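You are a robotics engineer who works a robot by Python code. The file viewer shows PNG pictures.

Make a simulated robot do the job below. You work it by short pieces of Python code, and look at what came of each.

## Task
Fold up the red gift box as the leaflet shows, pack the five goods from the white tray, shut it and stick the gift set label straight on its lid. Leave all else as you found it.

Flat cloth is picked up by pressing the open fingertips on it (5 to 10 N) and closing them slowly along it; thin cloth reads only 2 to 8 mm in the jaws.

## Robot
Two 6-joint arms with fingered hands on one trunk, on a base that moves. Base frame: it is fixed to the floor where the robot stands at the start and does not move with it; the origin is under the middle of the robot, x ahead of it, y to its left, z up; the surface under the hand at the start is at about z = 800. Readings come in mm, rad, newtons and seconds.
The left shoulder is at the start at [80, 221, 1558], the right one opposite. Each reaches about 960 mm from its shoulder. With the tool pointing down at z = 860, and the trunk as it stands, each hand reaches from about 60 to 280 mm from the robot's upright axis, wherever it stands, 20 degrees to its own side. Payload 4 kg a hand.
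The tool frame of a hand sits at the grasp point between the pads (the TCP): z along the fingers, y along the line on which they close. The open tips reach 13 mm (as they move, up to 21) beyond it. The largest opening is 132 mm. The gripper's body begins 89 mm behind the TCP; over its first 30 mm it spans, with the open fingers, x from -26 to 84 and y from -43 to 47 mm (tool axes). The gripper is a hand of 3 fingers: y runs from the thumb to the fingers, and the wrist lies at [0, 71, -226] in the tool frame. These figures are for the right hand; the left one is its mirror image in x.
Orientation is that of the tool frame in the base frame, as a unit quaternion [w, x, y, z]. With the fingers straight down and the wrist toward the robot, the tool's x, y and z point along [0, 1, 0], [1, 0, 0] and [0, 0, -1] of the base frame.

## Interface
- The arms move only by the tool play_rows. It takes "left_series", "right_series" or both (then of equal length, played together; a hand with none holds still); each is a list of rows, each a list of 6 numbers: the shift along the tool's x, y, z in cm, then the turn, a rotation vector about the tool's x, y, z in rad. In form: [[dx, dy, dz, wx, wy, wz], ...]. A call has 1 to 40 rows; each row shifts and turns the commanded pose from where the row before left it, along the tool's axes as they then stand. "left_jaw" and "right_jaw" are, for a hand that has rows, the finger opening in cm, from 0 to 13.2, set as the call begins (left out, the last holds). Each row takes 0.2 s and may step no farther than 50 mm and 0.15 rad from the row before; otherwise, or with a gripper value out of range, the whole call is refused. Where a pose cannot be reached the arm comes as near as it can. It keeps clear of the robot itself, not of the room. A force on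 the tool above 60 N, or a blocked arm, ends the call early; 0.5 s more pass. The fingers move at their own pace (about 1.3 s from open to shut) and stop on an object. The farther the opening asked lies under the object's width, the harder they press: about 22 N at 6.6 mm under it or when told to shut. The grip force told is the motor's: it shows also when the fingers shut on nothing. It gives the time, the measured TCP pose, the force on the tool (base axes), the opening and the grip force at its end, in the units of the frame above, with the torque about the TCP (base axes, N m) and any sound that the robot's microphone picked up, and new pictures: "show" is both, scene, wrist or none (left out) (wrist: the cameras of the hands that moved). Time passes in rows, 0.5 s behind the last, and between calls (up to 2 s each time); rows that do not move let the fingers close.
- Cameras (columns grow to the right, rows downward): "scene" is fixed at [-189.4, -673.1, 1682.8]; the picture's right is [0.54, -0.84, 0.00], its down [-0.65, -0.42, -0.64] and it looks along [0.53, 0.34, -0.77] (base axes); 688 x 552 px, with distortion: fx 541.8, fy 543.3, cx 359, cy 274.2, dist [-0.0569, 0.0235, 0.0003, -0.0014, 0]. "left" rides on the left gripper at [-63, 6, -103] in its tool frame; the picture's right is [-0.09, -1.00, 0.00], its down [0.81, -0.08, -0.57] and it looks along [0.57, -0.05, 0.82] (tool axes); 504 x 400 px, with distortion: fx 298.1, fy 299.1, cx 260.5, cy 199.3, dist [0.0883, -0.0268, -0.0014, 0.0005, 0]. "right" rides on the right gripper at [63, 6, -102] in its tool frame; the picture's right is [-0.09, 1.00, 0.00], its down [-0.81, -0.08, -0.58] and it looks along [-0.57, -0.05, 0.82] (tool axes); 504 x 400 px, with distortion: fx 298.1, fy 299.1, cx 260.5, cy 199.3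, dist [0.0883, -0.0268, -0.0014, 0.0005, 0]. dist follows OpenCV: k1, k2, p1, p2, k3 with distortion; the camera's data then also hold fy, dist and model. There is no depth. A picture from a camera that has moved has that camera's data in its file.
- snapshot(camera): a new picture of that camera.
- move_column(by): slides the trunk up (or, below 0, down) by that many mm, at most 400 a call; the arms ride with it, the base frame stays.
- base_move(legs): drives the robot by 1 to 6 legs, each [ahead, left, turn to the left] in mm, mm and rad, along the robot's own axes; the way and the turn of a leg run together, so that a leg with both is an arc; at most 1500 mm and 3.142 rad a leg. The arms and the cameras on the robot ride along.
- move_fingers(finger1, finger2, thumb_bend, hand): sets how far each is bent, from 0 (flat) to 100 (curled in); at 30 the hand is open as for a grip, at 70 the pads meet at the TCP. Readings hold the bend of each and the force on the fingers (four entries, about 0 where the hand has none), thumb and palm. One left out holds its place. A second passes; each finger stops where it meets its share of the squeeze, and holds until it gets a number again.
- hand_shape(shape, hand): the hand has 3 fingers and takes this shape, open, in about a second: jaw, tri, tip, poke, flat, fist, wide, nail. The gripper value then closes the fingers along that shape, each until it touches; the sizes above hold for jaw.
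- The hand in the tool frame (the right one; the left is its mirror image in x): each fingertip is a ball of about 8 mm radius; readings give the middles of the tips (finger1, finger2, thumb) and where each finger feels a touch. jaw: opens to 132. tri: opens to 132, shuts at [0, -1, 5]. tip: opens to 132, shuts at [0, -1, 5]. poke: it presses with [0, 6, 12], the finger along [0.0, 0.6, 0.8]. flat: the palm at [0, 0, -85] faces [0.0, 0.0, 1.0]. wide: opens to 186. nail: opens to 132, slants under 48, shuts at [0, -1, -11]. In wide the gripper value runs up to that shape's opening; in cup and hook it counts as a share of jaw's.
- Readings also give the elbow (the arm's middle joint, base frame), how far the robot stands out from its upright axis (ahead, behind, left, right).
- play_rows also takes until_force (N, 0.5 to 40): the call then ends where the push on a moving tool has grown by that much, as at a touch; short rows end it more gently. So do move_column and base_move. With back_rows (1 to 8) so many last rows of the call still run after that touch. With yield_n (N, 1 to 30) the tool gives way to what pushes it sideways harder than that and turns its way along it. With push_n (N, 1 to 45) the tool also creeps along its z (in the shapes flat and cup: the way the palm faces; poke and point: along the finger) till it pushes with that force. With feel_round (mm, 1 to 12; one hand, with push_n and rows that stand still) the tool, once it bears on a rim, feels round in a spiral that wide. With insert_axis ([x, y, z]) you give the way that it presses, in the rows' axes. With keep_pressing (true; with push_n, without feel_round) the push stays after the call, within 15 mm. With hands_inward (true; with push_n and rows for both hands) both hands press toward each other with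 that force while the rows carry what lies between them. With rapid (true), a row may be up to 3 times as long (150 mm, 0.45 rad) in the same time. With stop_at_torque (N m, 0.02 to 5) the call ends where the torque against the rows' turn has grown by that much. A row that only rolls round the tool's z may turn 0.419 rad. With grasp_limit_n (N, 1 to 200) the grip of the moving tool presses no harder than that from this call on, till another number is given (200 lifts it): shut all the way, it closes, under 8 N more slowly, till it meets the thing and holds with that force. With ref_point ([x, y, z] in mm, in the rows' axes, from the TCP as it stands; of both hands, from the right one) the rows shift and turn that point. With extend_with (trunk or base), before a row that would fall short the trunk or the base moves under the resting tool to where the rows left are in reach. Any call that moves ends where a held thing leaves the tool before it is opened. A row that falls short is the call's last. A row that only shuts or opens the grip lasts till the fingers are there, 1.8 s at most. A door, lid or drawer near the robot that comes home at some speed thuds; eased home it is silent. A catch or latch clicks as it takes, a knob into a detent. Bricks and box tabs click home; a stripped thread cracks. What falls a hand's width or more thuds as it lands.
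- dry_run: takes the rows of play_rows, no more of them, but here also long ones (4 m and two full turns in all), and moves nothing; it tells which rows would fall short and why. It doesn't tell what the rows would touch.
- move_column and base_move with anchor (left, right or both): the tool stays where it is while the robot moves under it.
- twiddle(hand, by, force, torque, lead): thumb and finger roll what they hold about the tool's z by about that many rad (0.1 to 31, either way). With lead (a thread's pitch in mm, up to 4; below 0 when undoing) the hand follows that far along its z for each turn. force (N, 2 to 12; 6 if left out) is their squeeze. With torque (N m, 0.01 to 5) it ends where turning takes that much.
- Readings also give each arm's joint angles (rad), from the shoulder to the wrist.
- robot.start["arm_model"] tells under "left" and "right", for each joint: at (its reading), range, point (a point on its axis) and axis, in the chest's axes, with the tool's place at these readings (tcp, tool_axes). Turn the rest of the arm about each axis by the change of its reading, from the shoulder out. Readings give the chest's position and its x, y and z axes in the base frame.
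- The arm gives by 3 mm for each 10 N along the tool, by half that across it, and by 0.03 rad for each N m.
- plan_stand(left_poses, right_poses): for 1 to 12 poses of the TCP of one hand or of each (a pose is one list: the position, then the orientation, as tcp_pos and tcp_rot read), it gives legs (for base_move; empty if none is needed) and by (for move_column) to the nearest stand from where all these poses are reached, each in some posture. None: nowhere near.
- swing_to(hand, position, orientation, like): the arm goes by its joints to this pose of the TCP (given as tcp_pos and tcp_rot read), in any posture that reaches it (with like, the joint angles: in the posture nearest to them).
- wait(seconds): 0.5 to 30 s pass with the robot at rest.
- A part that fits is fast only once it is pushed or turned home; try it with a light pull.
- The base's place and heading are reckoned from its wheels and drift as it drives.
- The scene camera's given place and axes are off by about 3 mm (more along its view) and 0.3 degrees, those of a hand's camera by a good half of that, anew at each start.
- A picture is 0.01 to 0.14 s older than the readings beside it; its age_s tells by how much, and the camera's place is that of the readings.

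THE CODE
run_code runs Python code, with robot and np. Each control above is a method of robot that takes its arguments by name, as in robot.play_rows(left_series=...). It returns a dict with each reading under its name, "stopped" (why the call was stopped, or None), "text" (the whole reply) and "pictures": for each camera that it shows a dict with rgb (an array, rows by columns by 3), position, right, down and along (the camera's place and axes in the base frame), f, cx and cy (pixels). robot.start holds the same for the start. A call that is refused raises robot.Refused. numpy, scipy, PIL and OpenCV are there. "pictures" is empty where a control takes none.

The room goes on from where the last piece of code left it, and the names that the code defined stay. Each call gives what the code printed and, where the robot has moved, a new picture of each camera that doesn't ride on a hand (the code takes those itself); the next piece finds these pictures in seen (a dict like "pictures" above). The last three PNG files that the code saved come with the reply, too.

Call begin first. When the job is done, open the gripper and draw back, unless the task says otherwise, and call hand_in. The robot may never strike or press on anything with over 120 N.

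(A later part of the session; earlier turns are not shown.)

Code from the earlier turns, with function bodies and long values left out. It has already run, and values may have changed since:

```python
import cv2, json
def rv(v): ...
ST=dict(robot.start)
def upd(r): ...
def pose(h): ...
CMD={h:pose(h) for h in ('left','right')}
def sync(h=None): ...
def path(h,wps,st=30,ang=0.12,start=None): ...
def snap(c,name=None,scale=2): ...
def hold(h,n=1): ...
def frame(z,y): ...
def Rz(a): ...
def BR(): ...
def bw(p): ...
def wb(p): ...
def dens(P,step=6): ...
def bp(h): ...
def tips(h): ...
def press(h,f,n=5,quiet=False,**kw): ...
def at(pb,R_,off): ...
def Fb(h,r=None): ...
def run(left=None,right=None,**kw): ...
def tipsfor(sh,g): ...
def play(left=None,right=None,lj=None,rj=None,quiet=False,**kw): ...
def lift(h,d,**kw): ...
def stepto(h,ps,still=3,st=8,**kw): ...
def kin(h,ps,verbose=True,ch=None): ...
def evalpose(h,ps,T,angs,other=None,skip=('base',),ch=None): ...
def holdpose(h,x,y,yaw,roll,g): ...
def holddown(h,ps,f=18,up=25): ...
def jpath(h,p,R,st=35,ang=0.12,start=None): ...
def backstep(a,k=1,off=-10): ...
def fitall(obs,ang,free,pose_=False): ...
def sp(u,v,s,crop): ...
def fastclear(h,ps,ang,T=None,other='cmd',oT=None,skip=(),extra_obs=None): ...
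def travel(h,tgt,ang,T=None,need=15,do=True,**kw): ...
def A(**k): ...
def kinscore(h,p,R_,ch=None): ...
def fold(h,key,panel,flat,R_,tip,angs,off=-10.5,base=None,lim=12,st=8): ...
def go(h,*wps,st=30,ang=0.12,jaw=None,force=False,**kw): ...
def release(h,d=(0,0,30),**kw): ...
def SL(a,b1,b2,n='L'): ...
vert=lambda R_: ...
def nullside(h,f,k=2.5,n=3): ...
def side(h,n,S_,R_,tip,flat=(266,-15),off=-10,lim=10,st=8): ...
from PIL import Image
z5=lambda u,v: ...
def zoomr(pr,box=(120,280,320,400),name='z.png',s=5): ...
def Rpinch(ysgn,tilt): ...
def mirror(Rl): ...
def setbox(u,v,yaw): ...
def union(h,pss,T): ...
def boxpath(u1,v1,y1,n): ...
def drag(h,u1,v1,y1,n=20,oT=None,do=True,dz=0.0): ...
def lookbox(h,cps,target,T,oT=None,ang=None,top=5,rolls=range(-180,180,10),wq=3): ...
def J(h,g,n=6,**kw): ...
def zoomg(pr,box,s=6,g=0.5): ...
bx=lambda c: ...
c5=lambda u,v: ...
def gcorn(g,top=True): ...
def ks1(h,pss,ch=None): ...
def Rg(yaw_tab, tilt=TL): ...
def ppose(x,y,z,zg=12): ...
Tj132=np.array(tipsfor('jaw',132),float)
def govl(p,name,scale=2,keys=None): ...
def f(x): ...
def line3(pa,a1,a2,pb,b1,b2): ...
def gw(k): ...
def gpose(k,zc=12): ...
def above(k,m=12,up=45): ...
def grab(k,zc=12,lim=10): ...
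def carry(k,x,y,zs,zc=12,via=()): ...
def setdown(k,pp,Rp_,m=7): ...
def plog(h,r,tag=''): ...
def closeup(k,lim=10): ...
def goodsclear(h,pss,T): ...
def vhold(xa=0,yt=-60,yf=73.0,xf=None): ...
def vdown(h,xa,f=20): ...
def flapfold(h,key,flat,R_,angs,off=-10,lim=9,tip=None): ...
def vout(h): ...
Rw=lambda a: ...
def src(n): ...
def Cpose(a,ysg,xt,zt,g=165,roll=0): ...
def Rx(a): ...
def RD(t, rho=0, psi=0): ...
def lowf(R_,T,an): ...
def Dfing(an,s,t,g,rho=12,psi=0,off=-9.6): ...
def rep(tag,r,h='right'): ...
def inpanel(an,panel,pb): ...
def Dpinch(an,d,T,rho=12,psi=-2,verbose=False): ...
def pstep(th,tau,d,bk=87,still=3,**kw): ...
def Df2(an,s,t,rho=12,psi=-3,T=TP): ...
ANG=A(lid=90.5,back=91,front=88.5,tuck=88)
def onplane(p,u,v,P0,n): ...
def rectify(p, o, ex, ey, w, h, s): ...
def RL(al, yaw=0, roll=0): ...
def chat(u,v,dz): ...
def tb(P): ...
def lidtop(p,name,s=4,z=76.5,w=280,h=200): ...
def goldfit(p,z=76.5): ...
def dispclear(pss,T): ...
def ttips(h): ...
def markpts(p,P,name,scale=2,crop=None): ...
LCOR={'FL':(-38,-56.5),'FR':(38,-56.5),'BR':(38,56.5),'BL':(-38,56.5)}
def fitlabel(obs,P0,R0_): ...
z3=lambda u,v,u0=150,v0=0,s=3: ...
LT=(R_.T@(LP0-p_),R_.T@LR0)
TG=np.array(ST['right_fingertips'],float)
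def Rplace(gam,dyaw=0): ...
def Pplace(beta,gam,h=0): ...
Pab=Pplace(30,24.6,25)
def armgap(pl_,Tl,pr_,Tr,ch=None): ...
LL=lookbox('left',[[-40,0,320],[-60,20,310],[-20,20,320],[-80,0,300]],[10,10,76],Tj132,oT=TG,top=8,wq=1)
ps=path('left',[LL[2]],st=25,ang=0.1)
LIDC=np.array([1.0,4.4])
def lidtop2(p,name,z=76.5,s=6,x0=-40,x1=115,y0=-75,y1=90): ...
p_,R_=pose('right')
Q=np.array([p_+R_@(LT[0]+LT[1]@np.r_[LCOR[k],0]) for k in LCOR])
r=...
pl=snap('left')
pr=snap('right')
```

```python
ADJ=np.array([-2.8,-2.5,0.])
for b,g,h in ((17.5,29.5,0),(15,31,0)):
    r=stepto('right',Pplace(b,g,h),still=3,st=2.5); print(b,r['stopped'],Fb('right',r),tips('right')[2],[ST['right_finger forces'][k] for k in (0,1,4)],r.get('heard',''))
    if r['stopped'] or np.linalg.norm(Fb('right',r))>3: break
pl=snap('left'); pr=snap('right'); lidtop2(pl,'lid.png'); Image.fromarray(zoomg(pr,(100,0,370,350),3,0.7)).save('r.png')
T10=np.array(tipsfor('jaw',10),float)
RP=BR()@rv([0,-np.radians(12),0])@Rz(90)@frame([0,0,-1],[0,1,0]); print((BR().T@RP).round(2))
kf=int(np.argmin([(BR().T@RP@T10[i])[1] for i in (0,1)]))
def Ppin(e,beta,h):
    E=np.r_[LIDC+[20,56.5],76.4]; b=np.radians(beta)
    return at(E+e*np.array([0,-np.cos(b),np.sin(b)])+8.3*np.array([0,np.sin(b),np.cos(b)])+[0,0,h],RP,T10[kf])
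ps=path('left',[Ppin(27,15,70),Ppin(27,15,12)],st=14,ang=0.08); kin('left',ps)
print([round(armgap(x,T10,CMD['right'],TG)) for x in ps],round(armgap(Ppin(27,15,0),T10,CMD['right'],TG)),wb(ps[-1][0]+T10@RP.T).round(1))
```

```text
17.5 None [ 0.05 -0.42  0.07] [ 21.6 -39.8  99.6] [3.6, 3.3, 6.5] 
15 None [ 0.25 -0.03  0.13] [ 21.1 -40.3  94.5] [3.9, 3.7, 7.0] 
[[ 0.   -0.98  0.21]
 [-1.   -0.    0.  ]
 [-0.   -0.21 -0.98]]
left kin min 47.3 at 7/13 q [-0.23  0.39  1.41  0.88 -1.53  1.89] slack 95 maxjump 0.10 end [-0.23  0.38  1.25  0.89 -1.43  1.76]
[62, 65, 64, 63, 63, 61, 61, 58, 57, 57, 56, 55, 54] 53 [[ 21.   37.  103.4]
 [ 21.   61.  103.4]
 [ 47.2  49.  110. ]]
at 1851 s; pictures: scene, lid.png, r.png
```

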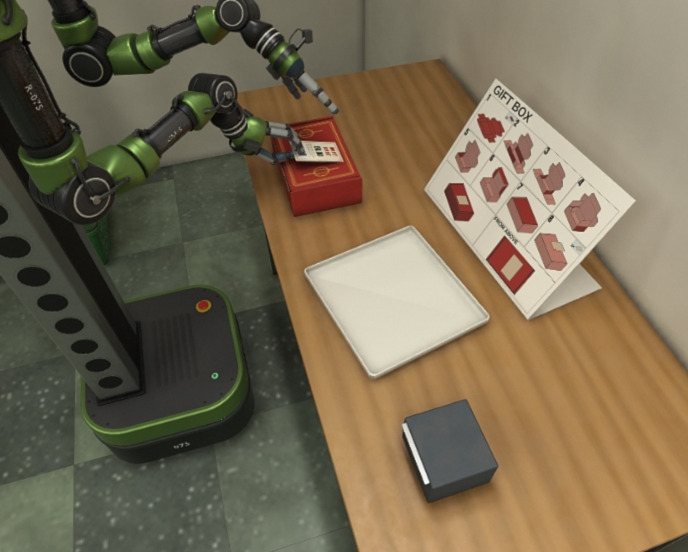

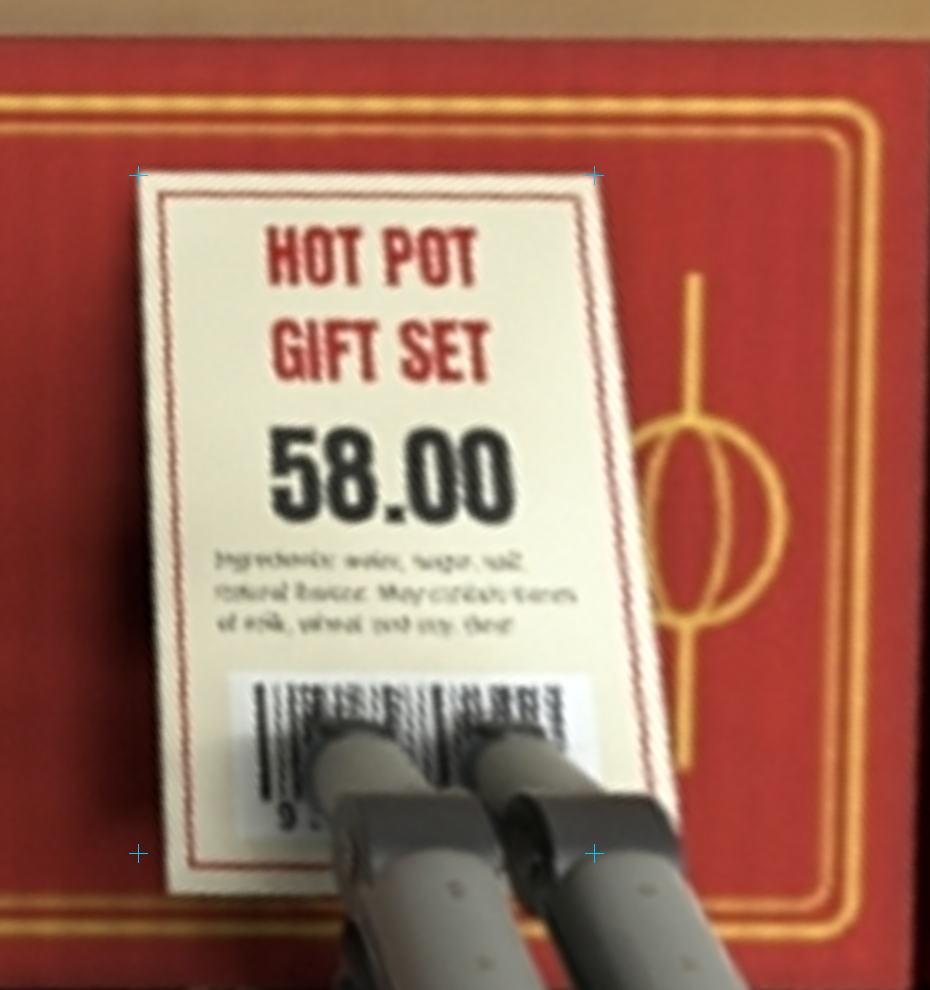

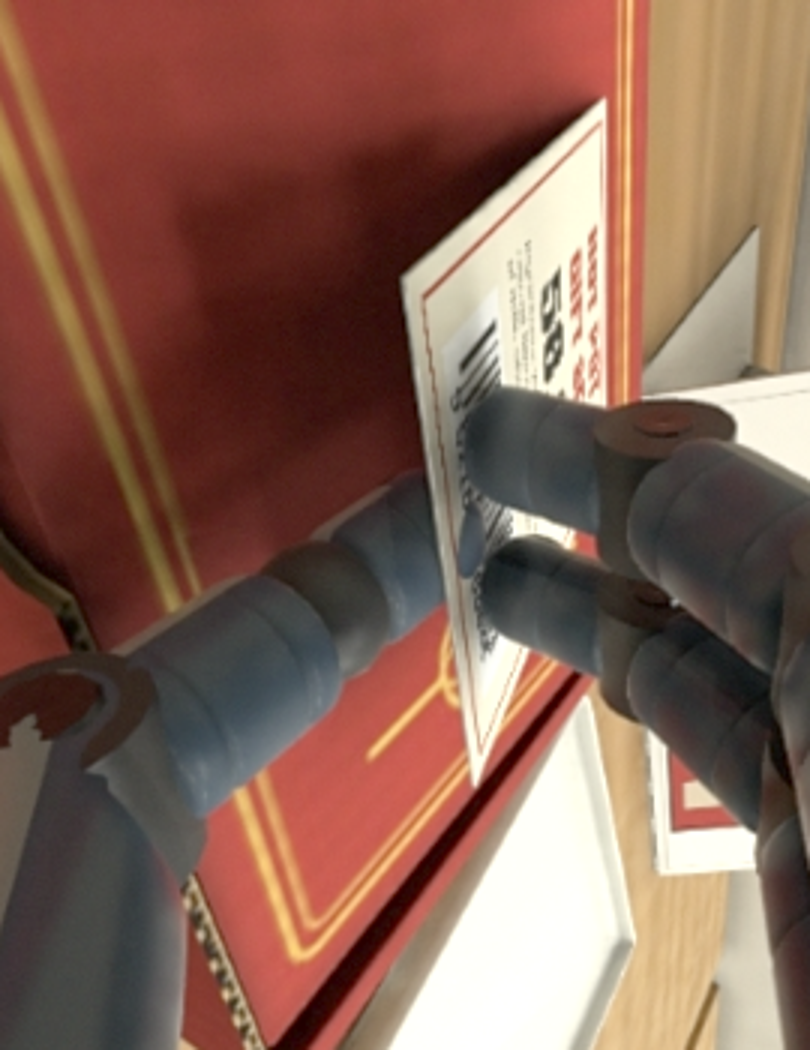

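```python
J('left',0,9,grasp_limit_n=5); T10=np.array(ST['left_fingertips'],float); print(T10)
kf=int(np.argmin([(BR().T@RP@T10[i])[1] for i in (0,1)]))
ps=path('left',[Ppin(27,15,70),Ppin(27,15,8)],st=14,ang=0.08); kin('left',ps)
r=run(left=ps+[ps[-1]]*2,quiet=True); print(r['stopped'],tips('left'),Fb('left',r))
pl=snap('left','l.png'); pr=snap('right'); Image.fromarray(zoomg(pr,(100,0,420,350),3,0.7)).save('r.png')
```

```text
g 0 gap 0.2 tipdist 9.7 ff [0.1, 0.1, 0.0] F [0.  0.1 0. ]   
[[-11.9   3.7   4.2]
 [ 11.5   3.    5.2]
 [  0.1  -6.3   3.1]]
left kin min 46.0 at 7/13 q [-0.21  0.38  1.42  0.88 -1.55  1.88] slack 94 maxjump 0.10 end [-0.21  0.37  1.25  0.89 -1.43  1.74]
None [[ 19.8  59.4  99.5]
 [ 20.6  36.   98.7]
 [ 29.3  47.4 102.6]] [-0.44  0.17 -0.12]
at 1861 s; pictures: scene, l.png, r.png
```

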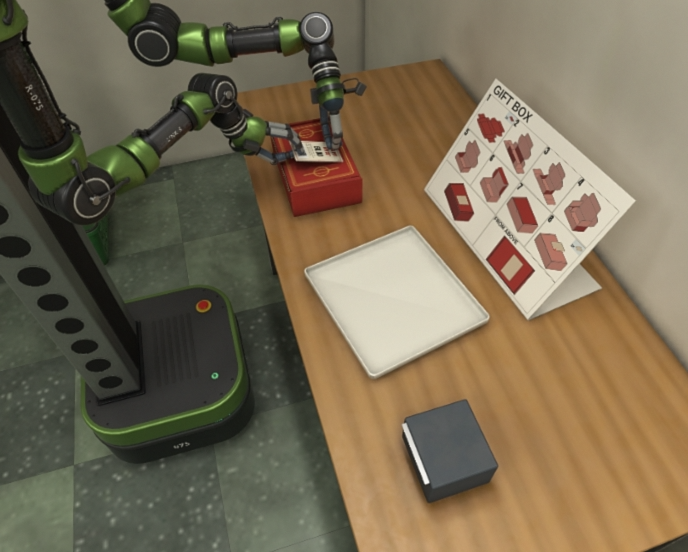

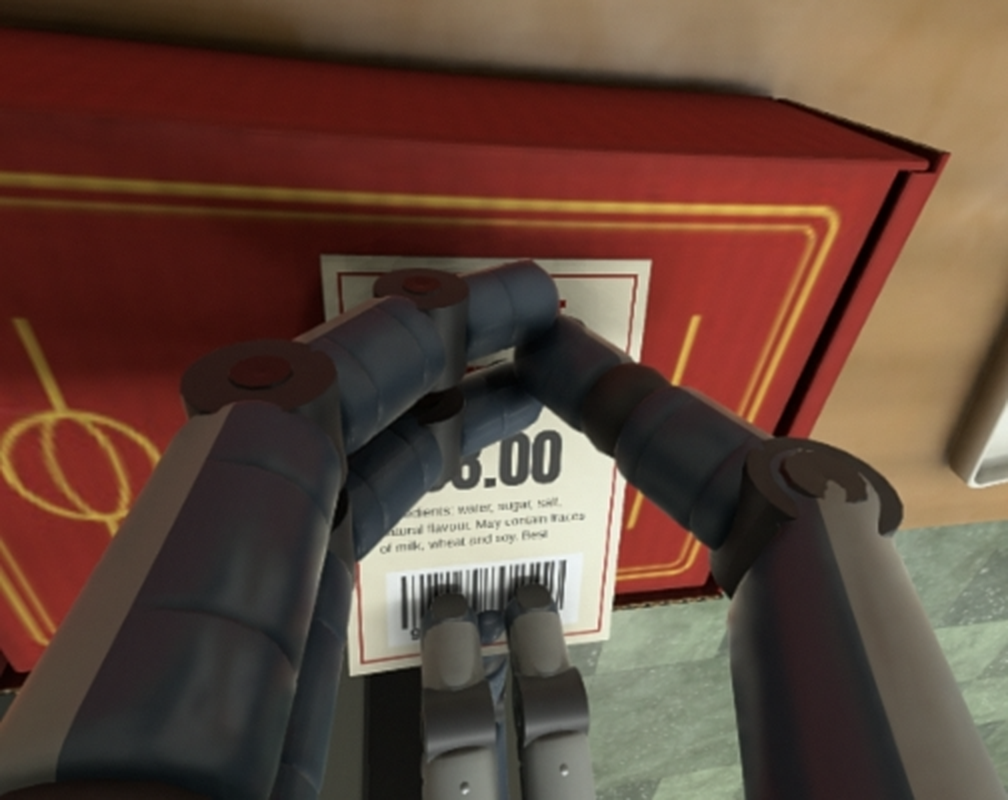

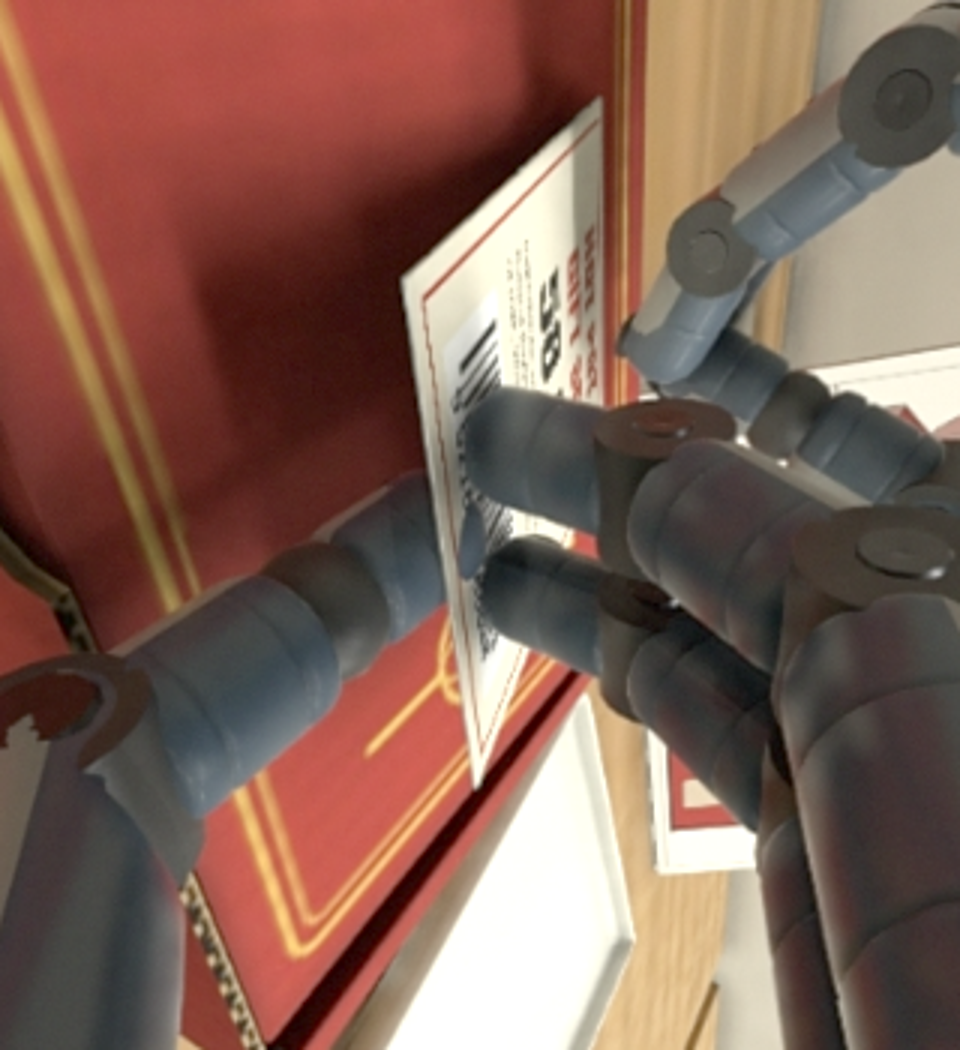

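```python
r=go('left',Ppin(27,15,-3),st=1.2,until_force=1.0,quiet=True); print(r['stopped'],tips('left'),Fb('left'),Fb('right'))
sync('left'); ax=(CMD['left'][1].T@np.array([0,0,-1.])).tolist()
r=press('left',3,6,quiet=True,insert_axis=ax); print(r['stopped'],tips('left'),Fb('left',r),Fb('right',r),ST['left_finger forces'],r.get('heard',''),r.get('left_still pressing with'))
pl=snap('left','l.png'); pr=snap('right'); Image.fromarray(zoomg(pr,(100,0,420,350),3,0.7)).save('r.png')
```

```text
t=1863.8 stop=stopped in row 10 (left hand): the force on the tool changed by as much as was asked; the commanded pose now lies on the row's line, as far along as the tool got
 l p=[648.4 -46.7 897.6] dcmd=[-1.1 -1.1  1.5] dang=0.006 F=[0.5, 0.3, 0.6] gap=0.2 ff=[0.1, 0.0, 0.1, 0.0, 0.1, 0.1]
  right_touch: [[12.2, 0.2, 7.4], [-10.3, -0.1, 7.0], [-0.2, -1.8, 3.4]]
  left joints allow a turn about the tool's z of: [1.222, -1.047]
  stopped in row 10 (left hand): the force on the tool changed by as much as was asked; the commanded pose now lies on the row's line, as far along as the tool got
stopped in row 10 (left hand): the force on the tool changed by as much as was asked; the commanded pose now lies on the row's line, as far along as the tool got [[21.7 60.1 90.7]
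 [22.9 36.6 90.6]
 [31.2 48.1 93.8]] [-0.54  0.21  0.6 ] [-0.4  -0.95  0.9 ]
None [[20.9 59.5 90.2]
 [22.5 35.5 90.7]
 [30.4 47.5 93.3]] [-0.52  0.3   2.56] [ 0.48 -0.37 -0.16] [0.0, 5.0, 0.0, 0.0, 0.1, 0.1]  3
at 1865 s; pictures: scene, l.png, r.png
```

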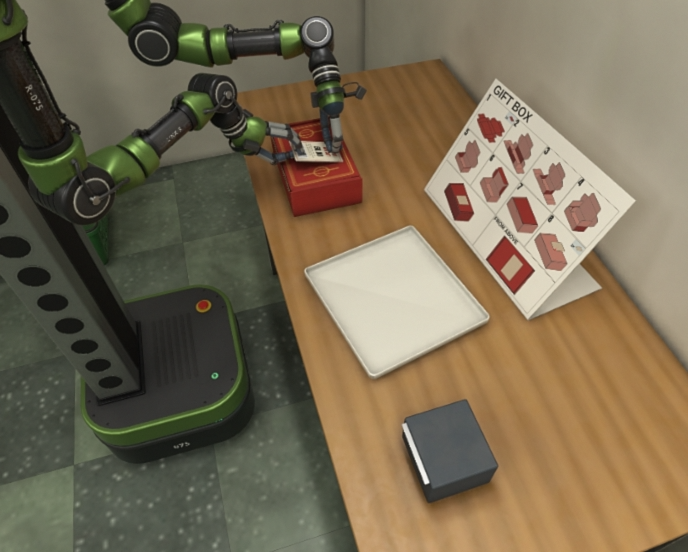

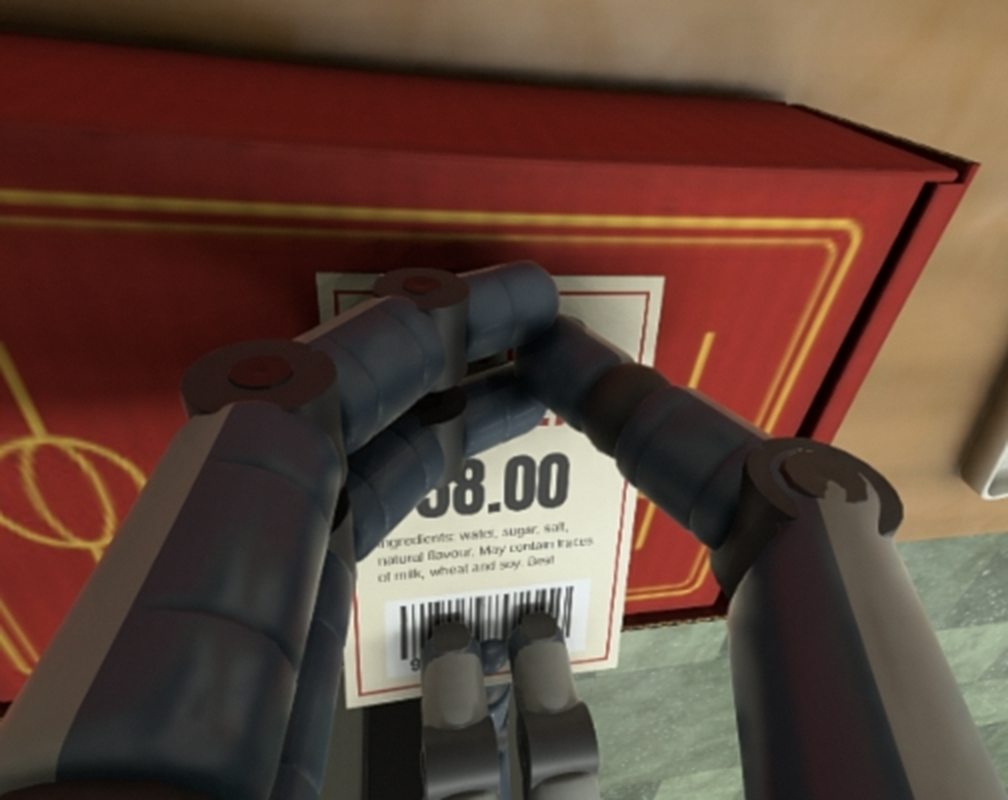

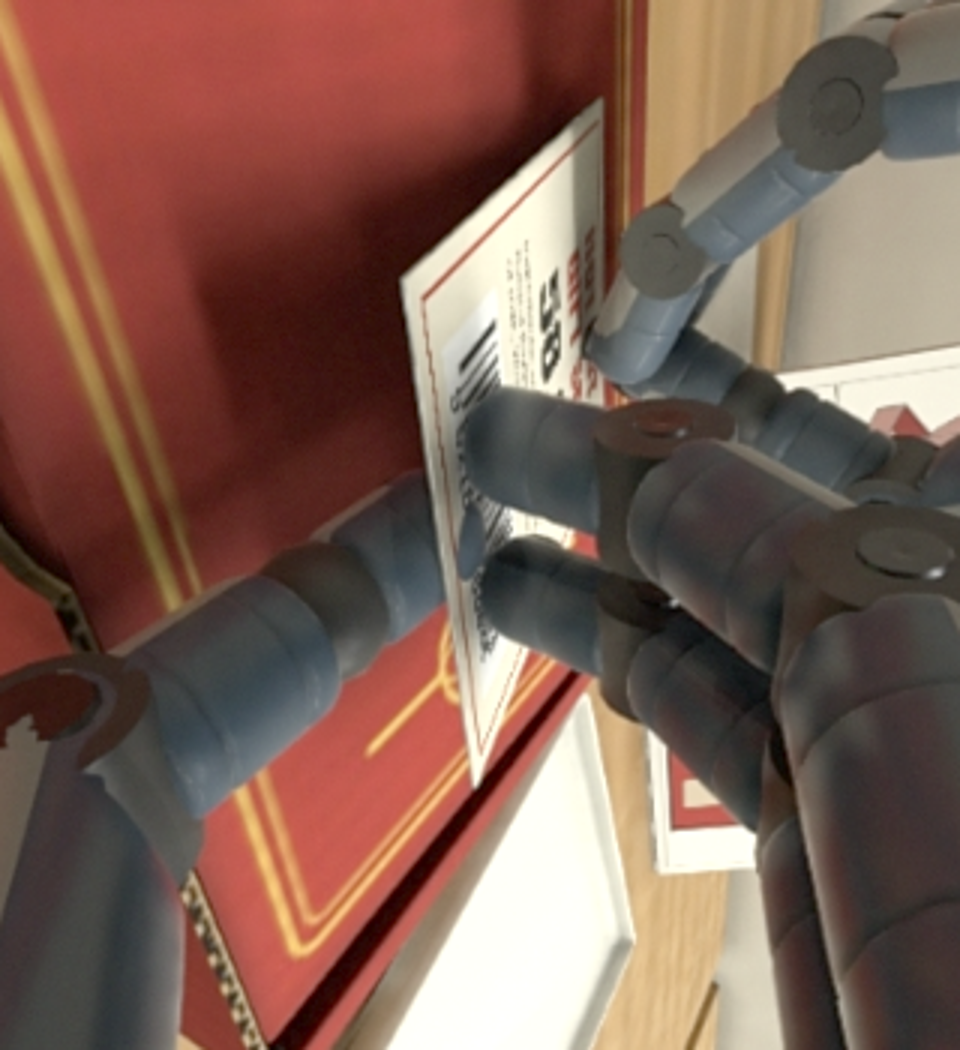

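```python
J('right',9,5); print(tips('right'),tips('left')[1],Fb('left'))
pl1=snap('left')
for i in range(4):
    r=stepto('right',(CMD['right'][0]+BR()@np.array([0,-8.,0]),CMD['right'][1]),still=2,st=1.5)
    print(i,r['stopped'],tips('right')[2],Fb('right',r),[ST['right_finger forces'][k] for k in (0,1,4)],'L',tips('left')[1],Fb('left',r),r.get('heard',''),r.get('left_still pressing with'))
    if (r['stopped'] and 'held thing' not in r['stopped']) or np.linalg.norm(Fb('right',r))>4: break
pl=snap('left','l.png'); pr=snap('right'); Image.fromarray(zoomg(pr,(100,0,420,350),3,0.7)).save('r.png')
```

```text
g 9 gap 8.2 tipdist 24.6 ff [0.0, 0.0, 0.7] F [ 0.  -0.1 -0.5]   
[[  9.  -31.8 110.2]
 [ 32.5 -31.9 110.9]
 [ 20.5 -45.7  90.2]] [22.1 35.6 90.2] [-0.44 -0.09  2.7 ]
0 None [ 20.9 -54.6  89.7] [ 0.23  0.39 -0.33] [0.0, 0.1, 0.6] L [22.2 35.4 89.8] [-0.24  0.46  2.3 ]  3
1 None [ 22.  -61.3  91.1] [ 0.28 -0.65 -0.63] [0.1, 0.0, 0.6] L [22.6 36.9 88.7] [-0.24  0.18  1.87]  3
2 None [ 20.4 -69.5  90.6] [-0.37 -0.31 -0.09] [0.1, 0.1, 0.1] L [22.6 36.  83.9] [-0.26 -0.29  1.36]  3
3 None [ 20.6 -76.7  89.2] [ 0.15 -0.13  0.02] [0.0, 0.1, 0.0] L [22.6 36.  83.8] [-1.11 -0.26  3.32]  3
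at 1875 s; pictures: scene, l.png, r.png
```

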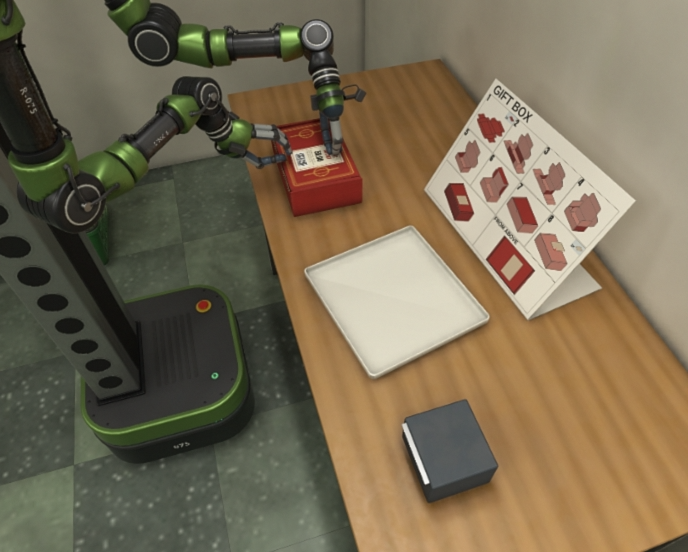

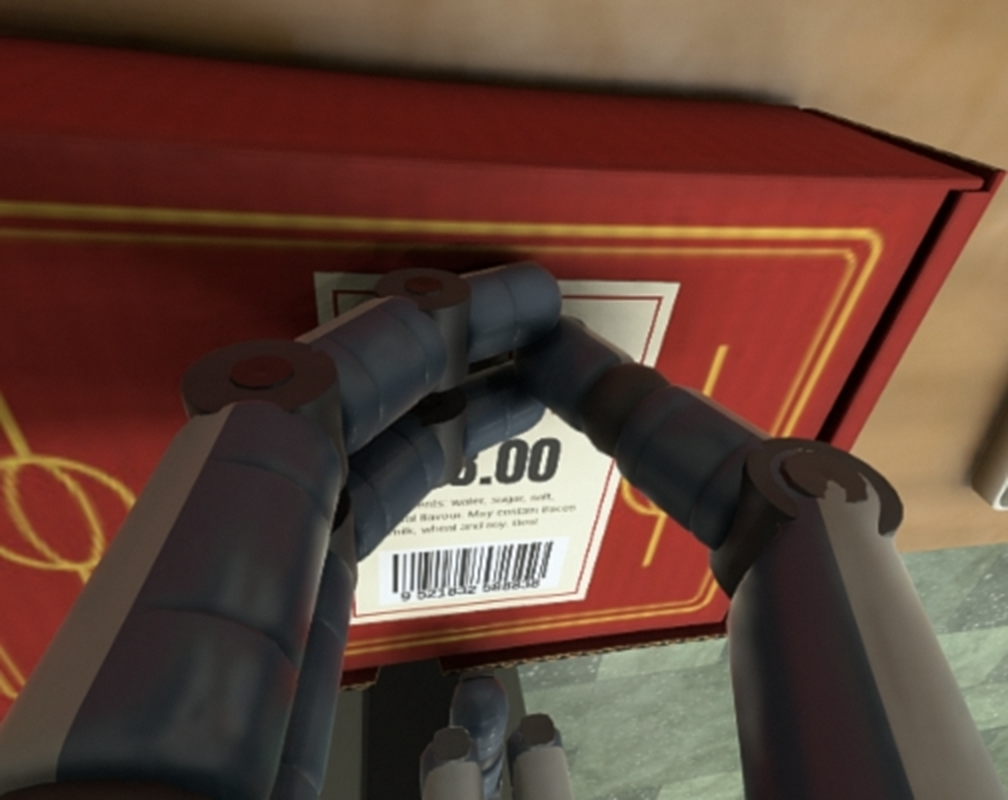

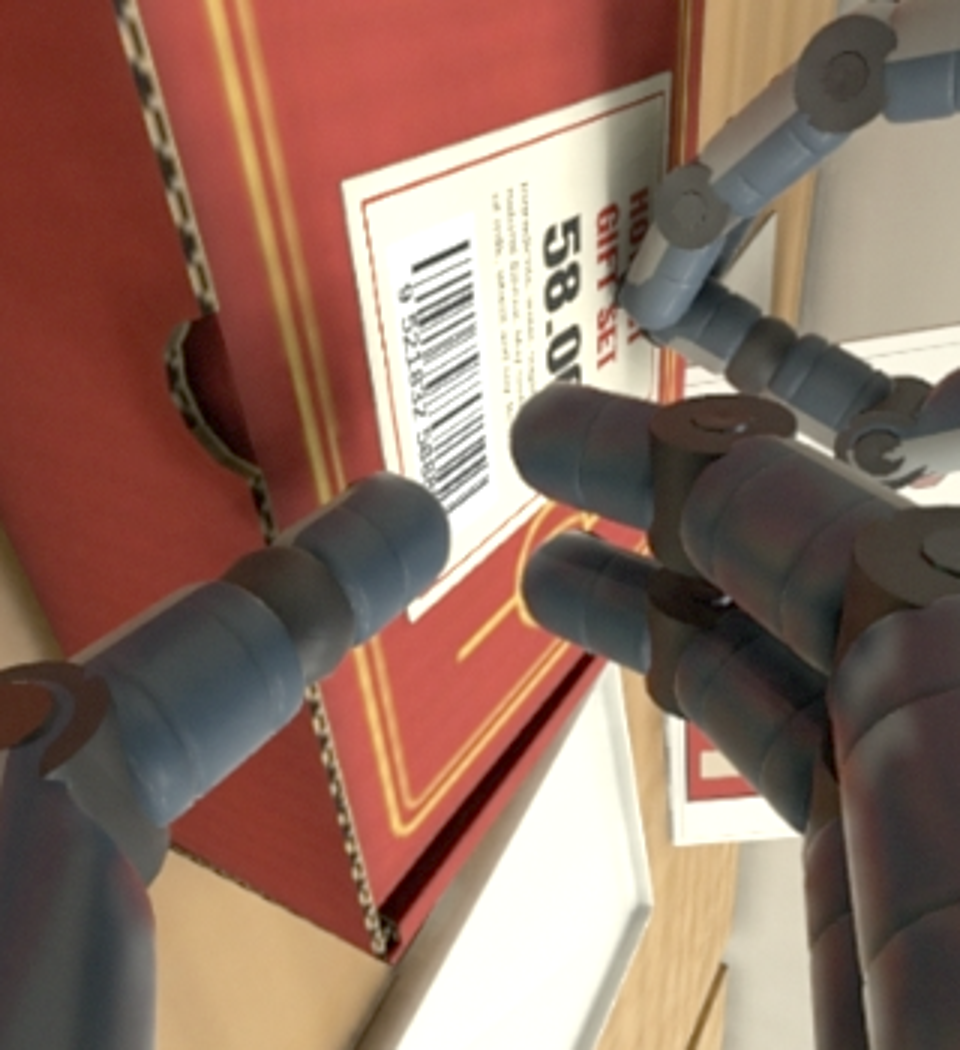

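```python
r=go('right',(CMD['right'][0]+BR()@np.array([10,-25.,25]),CMD['right'][1]),(CMD['right'][0]+BR()@np.array([170,0.,110]),CMD['right'][1]),st=18,quiet=True); print(r['stopped'])
sync('left'); r=go('left',(CMD['left'][0]+np.array([0,0,12.]),CMD['left'][1]),st=2,quiet=True); r=lift('left',[0,0,50]); print(r['stopped'],tips('left'))
J('left',132,7,grasp_limit_n=200)
LL=lookbox('left',[[10,0,300],[0,0,290],[20,10,300]],[20,4,76],Tj132,oT=T10,top=4,wq=3)
ps=path('left',[LL[0]],st=25,ang=0.1); kin('left',ps); print(fastclear('left',ps,ANG,Tj132,oT=T10).min(0).round())
r=run(left=ps,quiet=True); upd(robot.wait(seconds=0.6))
pl=snap('left','l.png'); lidtop(pl,'lid0.png'); lidtop2(pl,'lid.png')
```

```text
None
None [[ 21.3  62.2 143.2]
 [ 21.7  38.1 144.7]
 [ 29.6  50.  147.4]]
g 132 gap 130.6 tipdist 147.9 ff [0.0, 0.0, 0.0] F [0. 0. 0.]   
[21.6 82.6 64.9] [20, 10, 300] 50 [ 20.  15. 181.] [ 0.12  0.54 -0.83] [-0.96  0.28  0.04]
[21.5 82.4 76.7] [0, 0, 290] -70 [ 11.  10. 172.] [ 0.16  0.58 -0.8 ] [-0.97  0.22 -0.03]
[21.5 82.  76.7] [20, 10, 300] 40 [ 19.  14. 181.] [ 0.02  0.55 -0.83] [-0.99  0.11  0.04]
[21.4 73.9 85.8] [20, 10, 300] 30 [ 18.  14. 181.] [-0.08  0.55 -0.83] [-1.   -0.06  0.04]
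left kin min 49.6 at 0/7 q [-0.23  0.32  1.48  0.84 -1.51  1.8 ] slack 139 maxjump 0.08 end [-0.33  0.04  1.87  0.66 -1.36  1.43]
[131. 230.  55.  83. 999.]
at 1886 s; pictures: scene, l.png, lid0.png, lid.png
```

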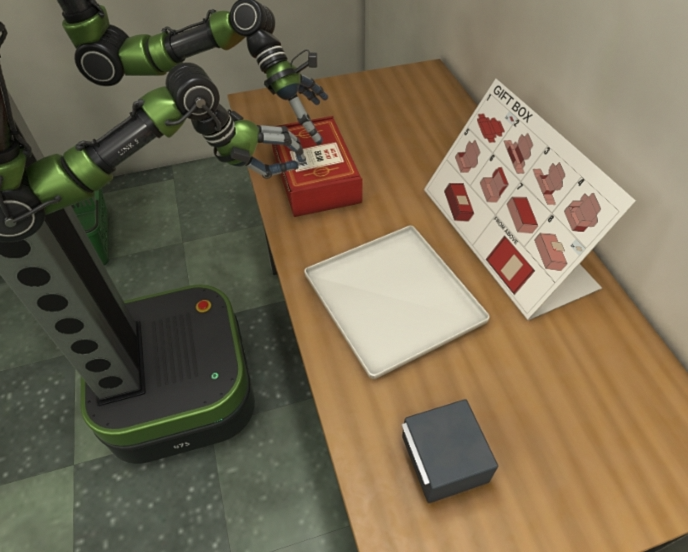

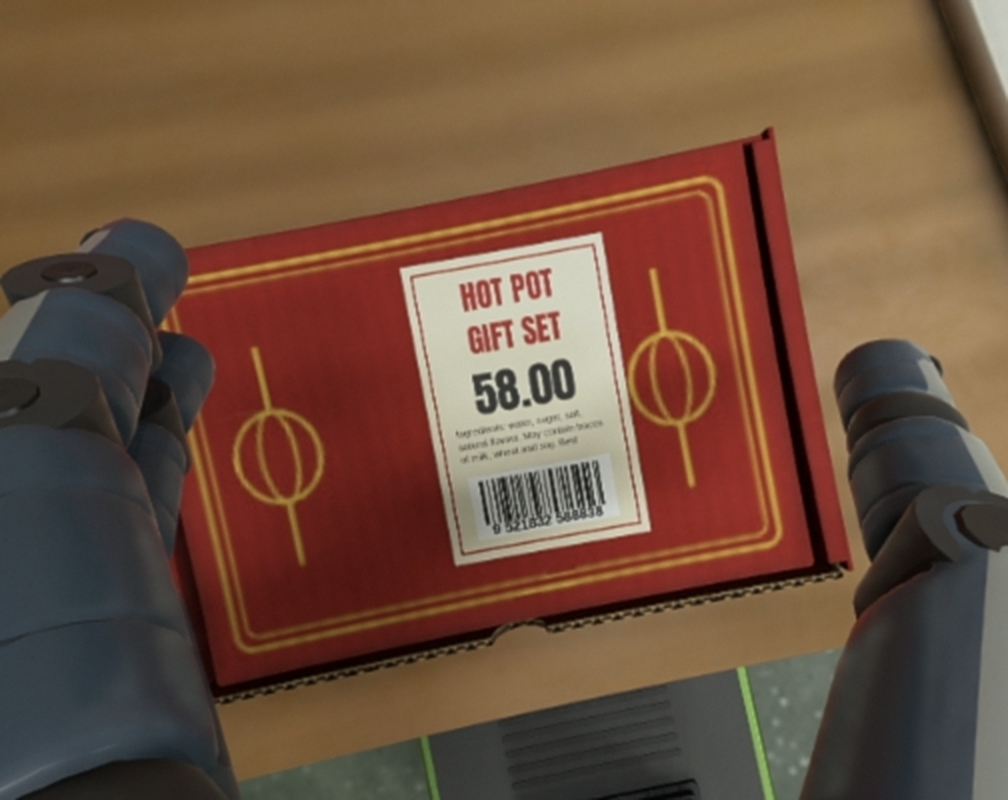

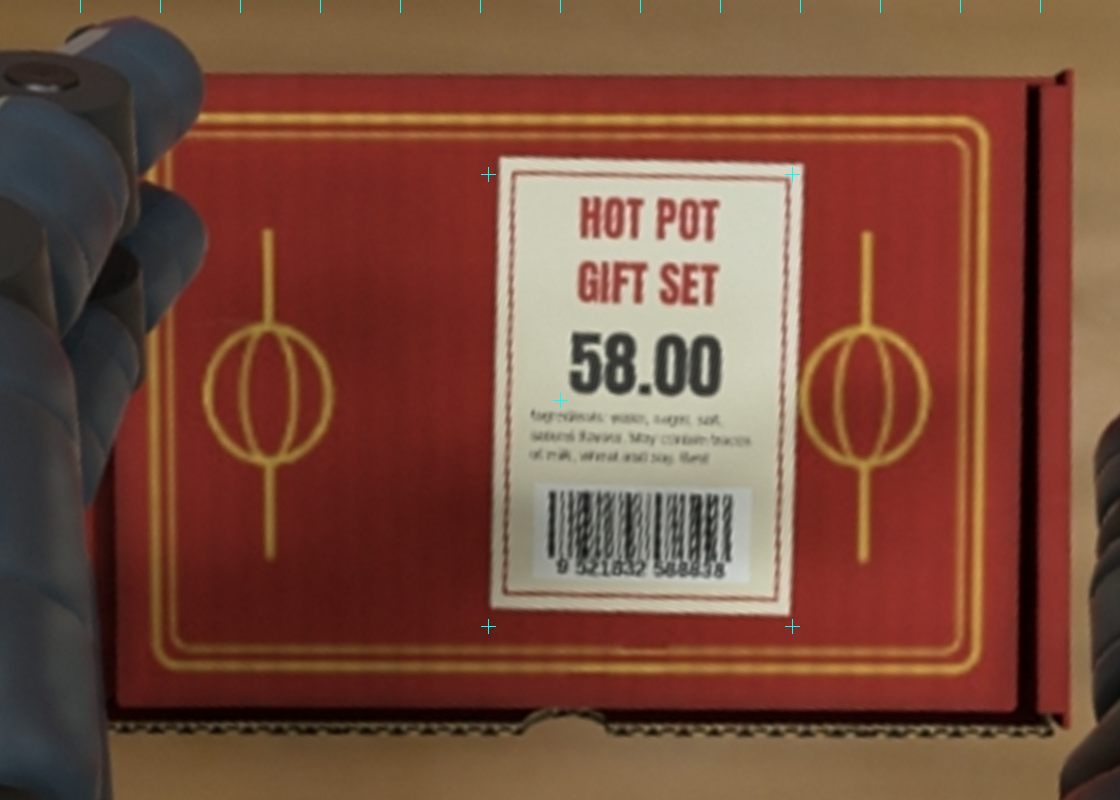

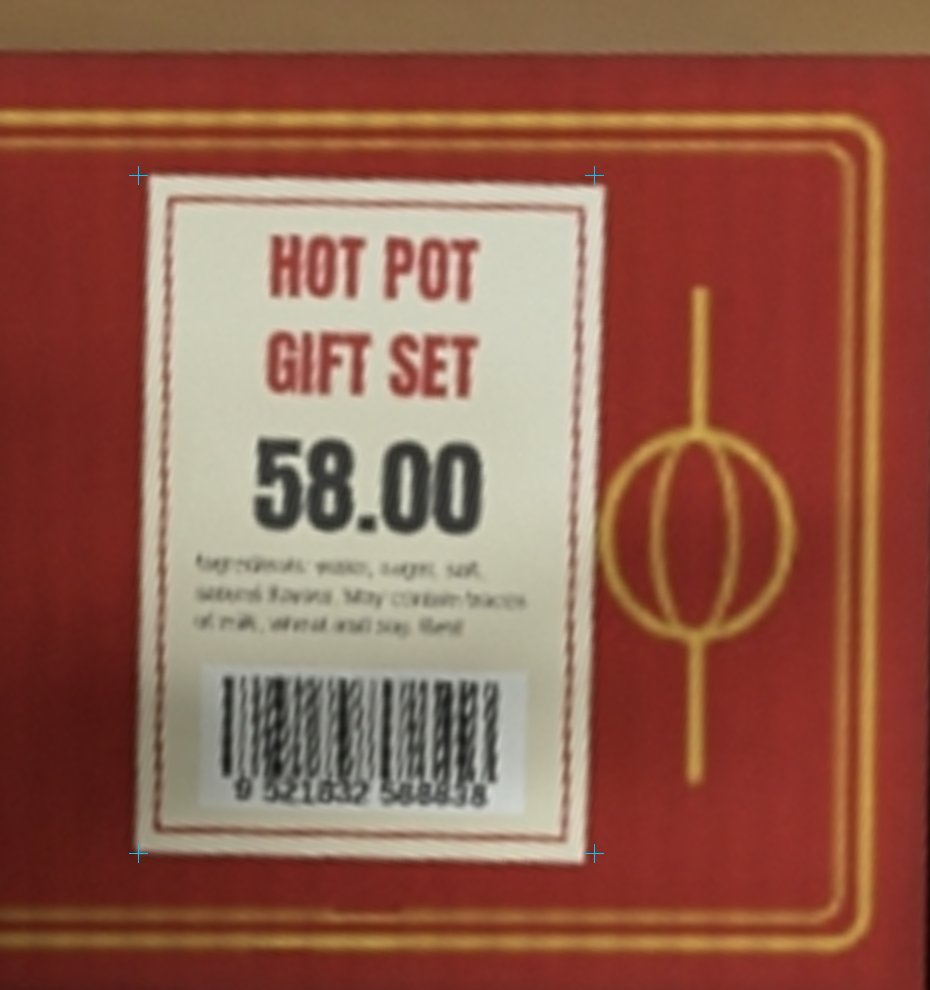

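```python
J('left',0,9,grasp_limit_n=5); T0=np.array(ST['left_fingertips'],float); print(T0)
LCEN=np.array([21.3,4.5])
RP2=BR()@rv([0,-np.radians(5),0])@Rz(90)@frame([0,0,-1],[0,1,0])
def Ppress(x,y,h): return at([LCEN[0]+x,LCEN[1]+y,84+h],RP2,(T0[0]+T0[1])/2)
pts=[(0,0),(-24,34),(22,34),(22,-34),(-24,-34)]
print([round(kin('left',[Ppress(x,y,0)],False)) for x,y in pts],[round(armgap(Ppress(x,y,0),T0,CMD['right'],T10)) for x,y in pts])
r=go('left',Ppress(0,0,50),Ppress(0,0,8),st=15,ang=0.08,quiet=True)
def dab(x,y,f=8):
    r=go('left',Ppress(x,y,6),st=12,quiet=True); r=stepto('left',Ppress(x,y,2.5),still=1,st=2)
    ax=(CMD['left'][1].T@np.array([0,0,-1.])).tolist()
    r=play(left=hold('left',14),push_n=f,insert_axis=ax,quiet=True); sync('left')
    print((x,y),r['stopped'],tips('left')[:2].mean(0).round(1),Fb('left',r),ST['left_wrist_force'],[ST['left_finger forces'][k] for k in (0,1,4)],r.get('heard',''))
    r=stepto('left',(CMD['left'][0]+np.array([0,0,9.]),CMD['left'][1]),still=1,st=3)
    if r['stopped']: print(r['stopped'])
dab(0,0)
pl=snap('left','l.png')
```

```text
g 0 gap 0.0 tipdist 9.6 ff [0.1, 0.0, 0.0] F [-0.   0.2  0. ]   
[[-12.1   5.7   5.4]
 [ 11.9   5.    5.4]
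 [  0.   -4.3   3.3]]
[57, 56, 63, 60, 53] [122, 160, 123, 89, 133]
(0, 0) None [21.9  5.6 81.3] [-1.41 -1.57  6.96] [-1.8, 3.0, 8.6] [7.0, 4.3, 0.0]
at 1903 s; pictures: scene, l.png
```

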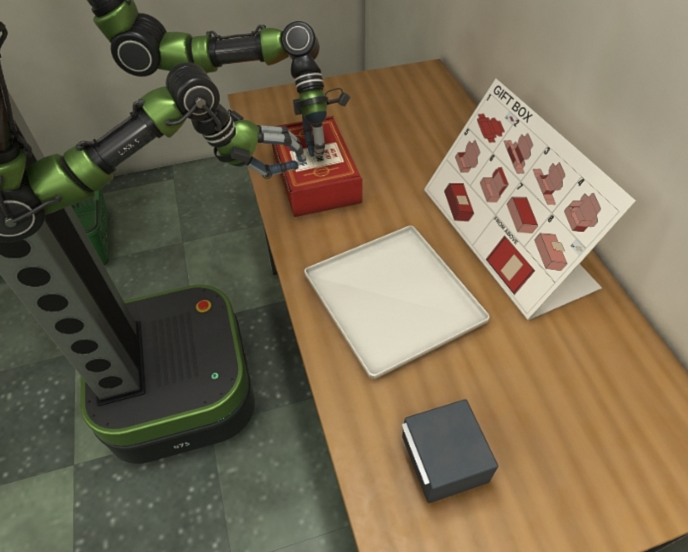

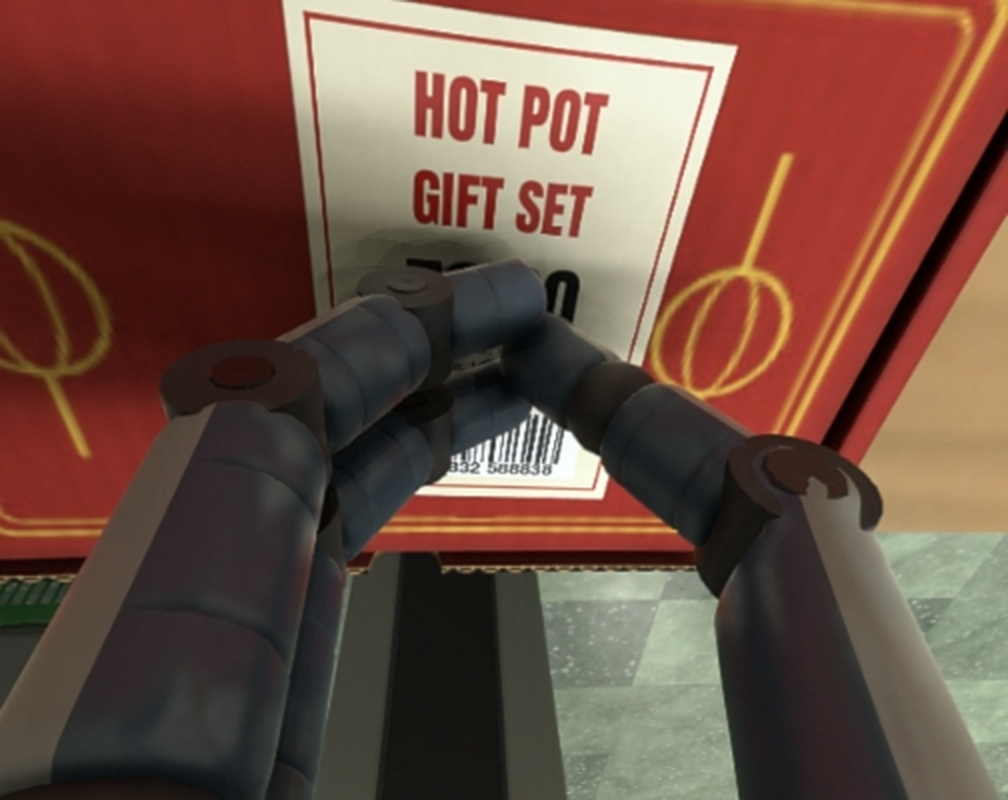

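```python
for x,y in pts[1:]: dab(x,y,7)
r=lift('left',[0,0,45]); J('left',132,7,grasp_limit_n=200)
r=go('left',LL[0],st=25,ang=0.1,quiet=True); upd(robot.wait(seconds=0.6))
pl=snap('left'); lidtop(pl,'lid0.png');
```

```text
(-24, 34) None [-2.  39.5 84. ] [-1.36 -0.53  6.17] [1.5, 0.8, 7.3] [4.7, 5.1, 0.1] 
(22, 34) None [42.4 37.8 83.2] [-1.24 -1.43  6.42] [0.4, 1.2, 8.9] [4.9, 4.8, 0.0] 
(22, -34) None [ 44.3 -30.4  82.5] [-1.11 -1.08  6.16] [0.0, 0.7, 5.9] [4.5, 4.6, 0.1] 
(-24, -34) None [ -2.8 -29.2  81.8] [-1.67 -1.02  6.51] [-0.4, 1.3, 6.7] [5.0, 0.0, 0.1] 
g 132 gap 131.0 tipdist 148.9 ff [0.0, 0.0, 0.0] F [ 0. -0. -0.]
at 1936 s; pictures: scene, lid0.png
```

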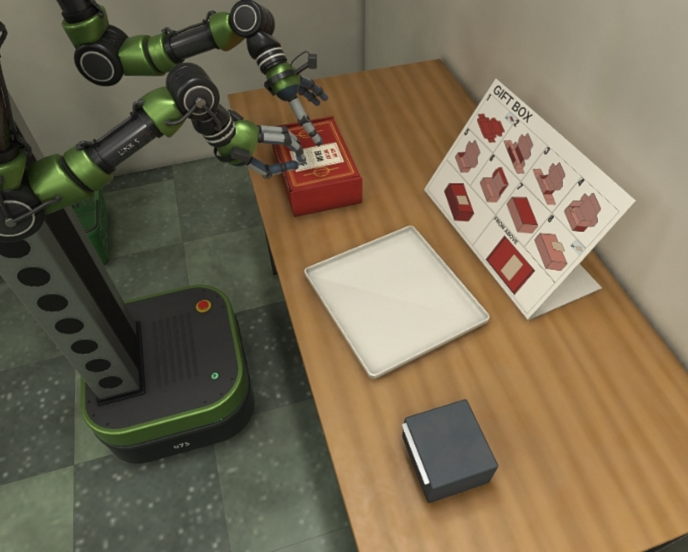

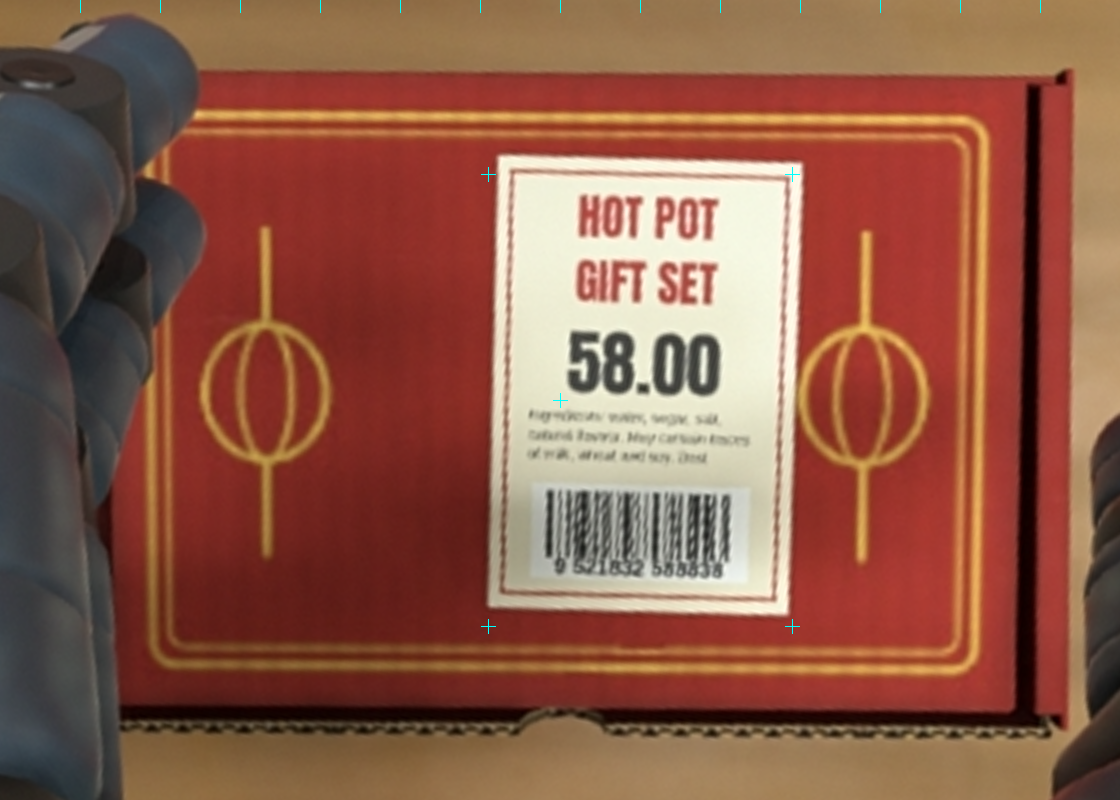

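```python
J('left',0,9,grasp_limit_n=5)
r=go('left',Ppress(0,0,50),Ppress(0,0,6),st=15,ang=0.08,quiet=True); r=stepto('left',Ppress(0,0,1.5),still=1,st=2)
ax=(CMD['left'][1].T@np.array([0,0,-1.])).tolist()
r=play(left=hold('left',8),push_n=2.5,insert_axis=ax,quiet=True); sync('left'); print(tips('left')[:2].mean(0),Fb('left',r))
pa=snap('left')
ps=path('left',[(CMD['left'][0]+BR()@np.array([0,-8.,0]),CMD['left'][1])],st=1.0)
r=play(left=ps,push_n=2.5,insert_axis=ax,quiet=True); sync('left'); print(r['stopped'],tips('left')[:2].mean(0),Fb('left',r))
r=stepto('left',(CMD['left'][0]+np.array([0,0,9.]),CMD['left'][1]),still=1,st=3)
r=lift('left',[0,0,45]); J('left',132,7,grasp_limit_n=200)
r=go('left',LL[0],st=25,ang=0.1,quiet=True); upd(robot.wait(seconds=0.6))
pl=snap('left'); lidtop(pl,'lid0.png');
```

```text
g 0 gap 0.1 tipdist 9.6 ff [0.0, 0.0, 0.0] F [-0.   0.   0.1]   
[22.6   3.75 82.85] [-0.58 -0.11  1.75]
None [22.2  -4.2  82.25] [-0.4   0.83  1.7 ]
g 132 gap 131.0 tipdist 149.0 ff [0.0, 0.0, 0.0] F [-0. -0.  0.]
at 1959 s; pictures: scene, lid0.png
```

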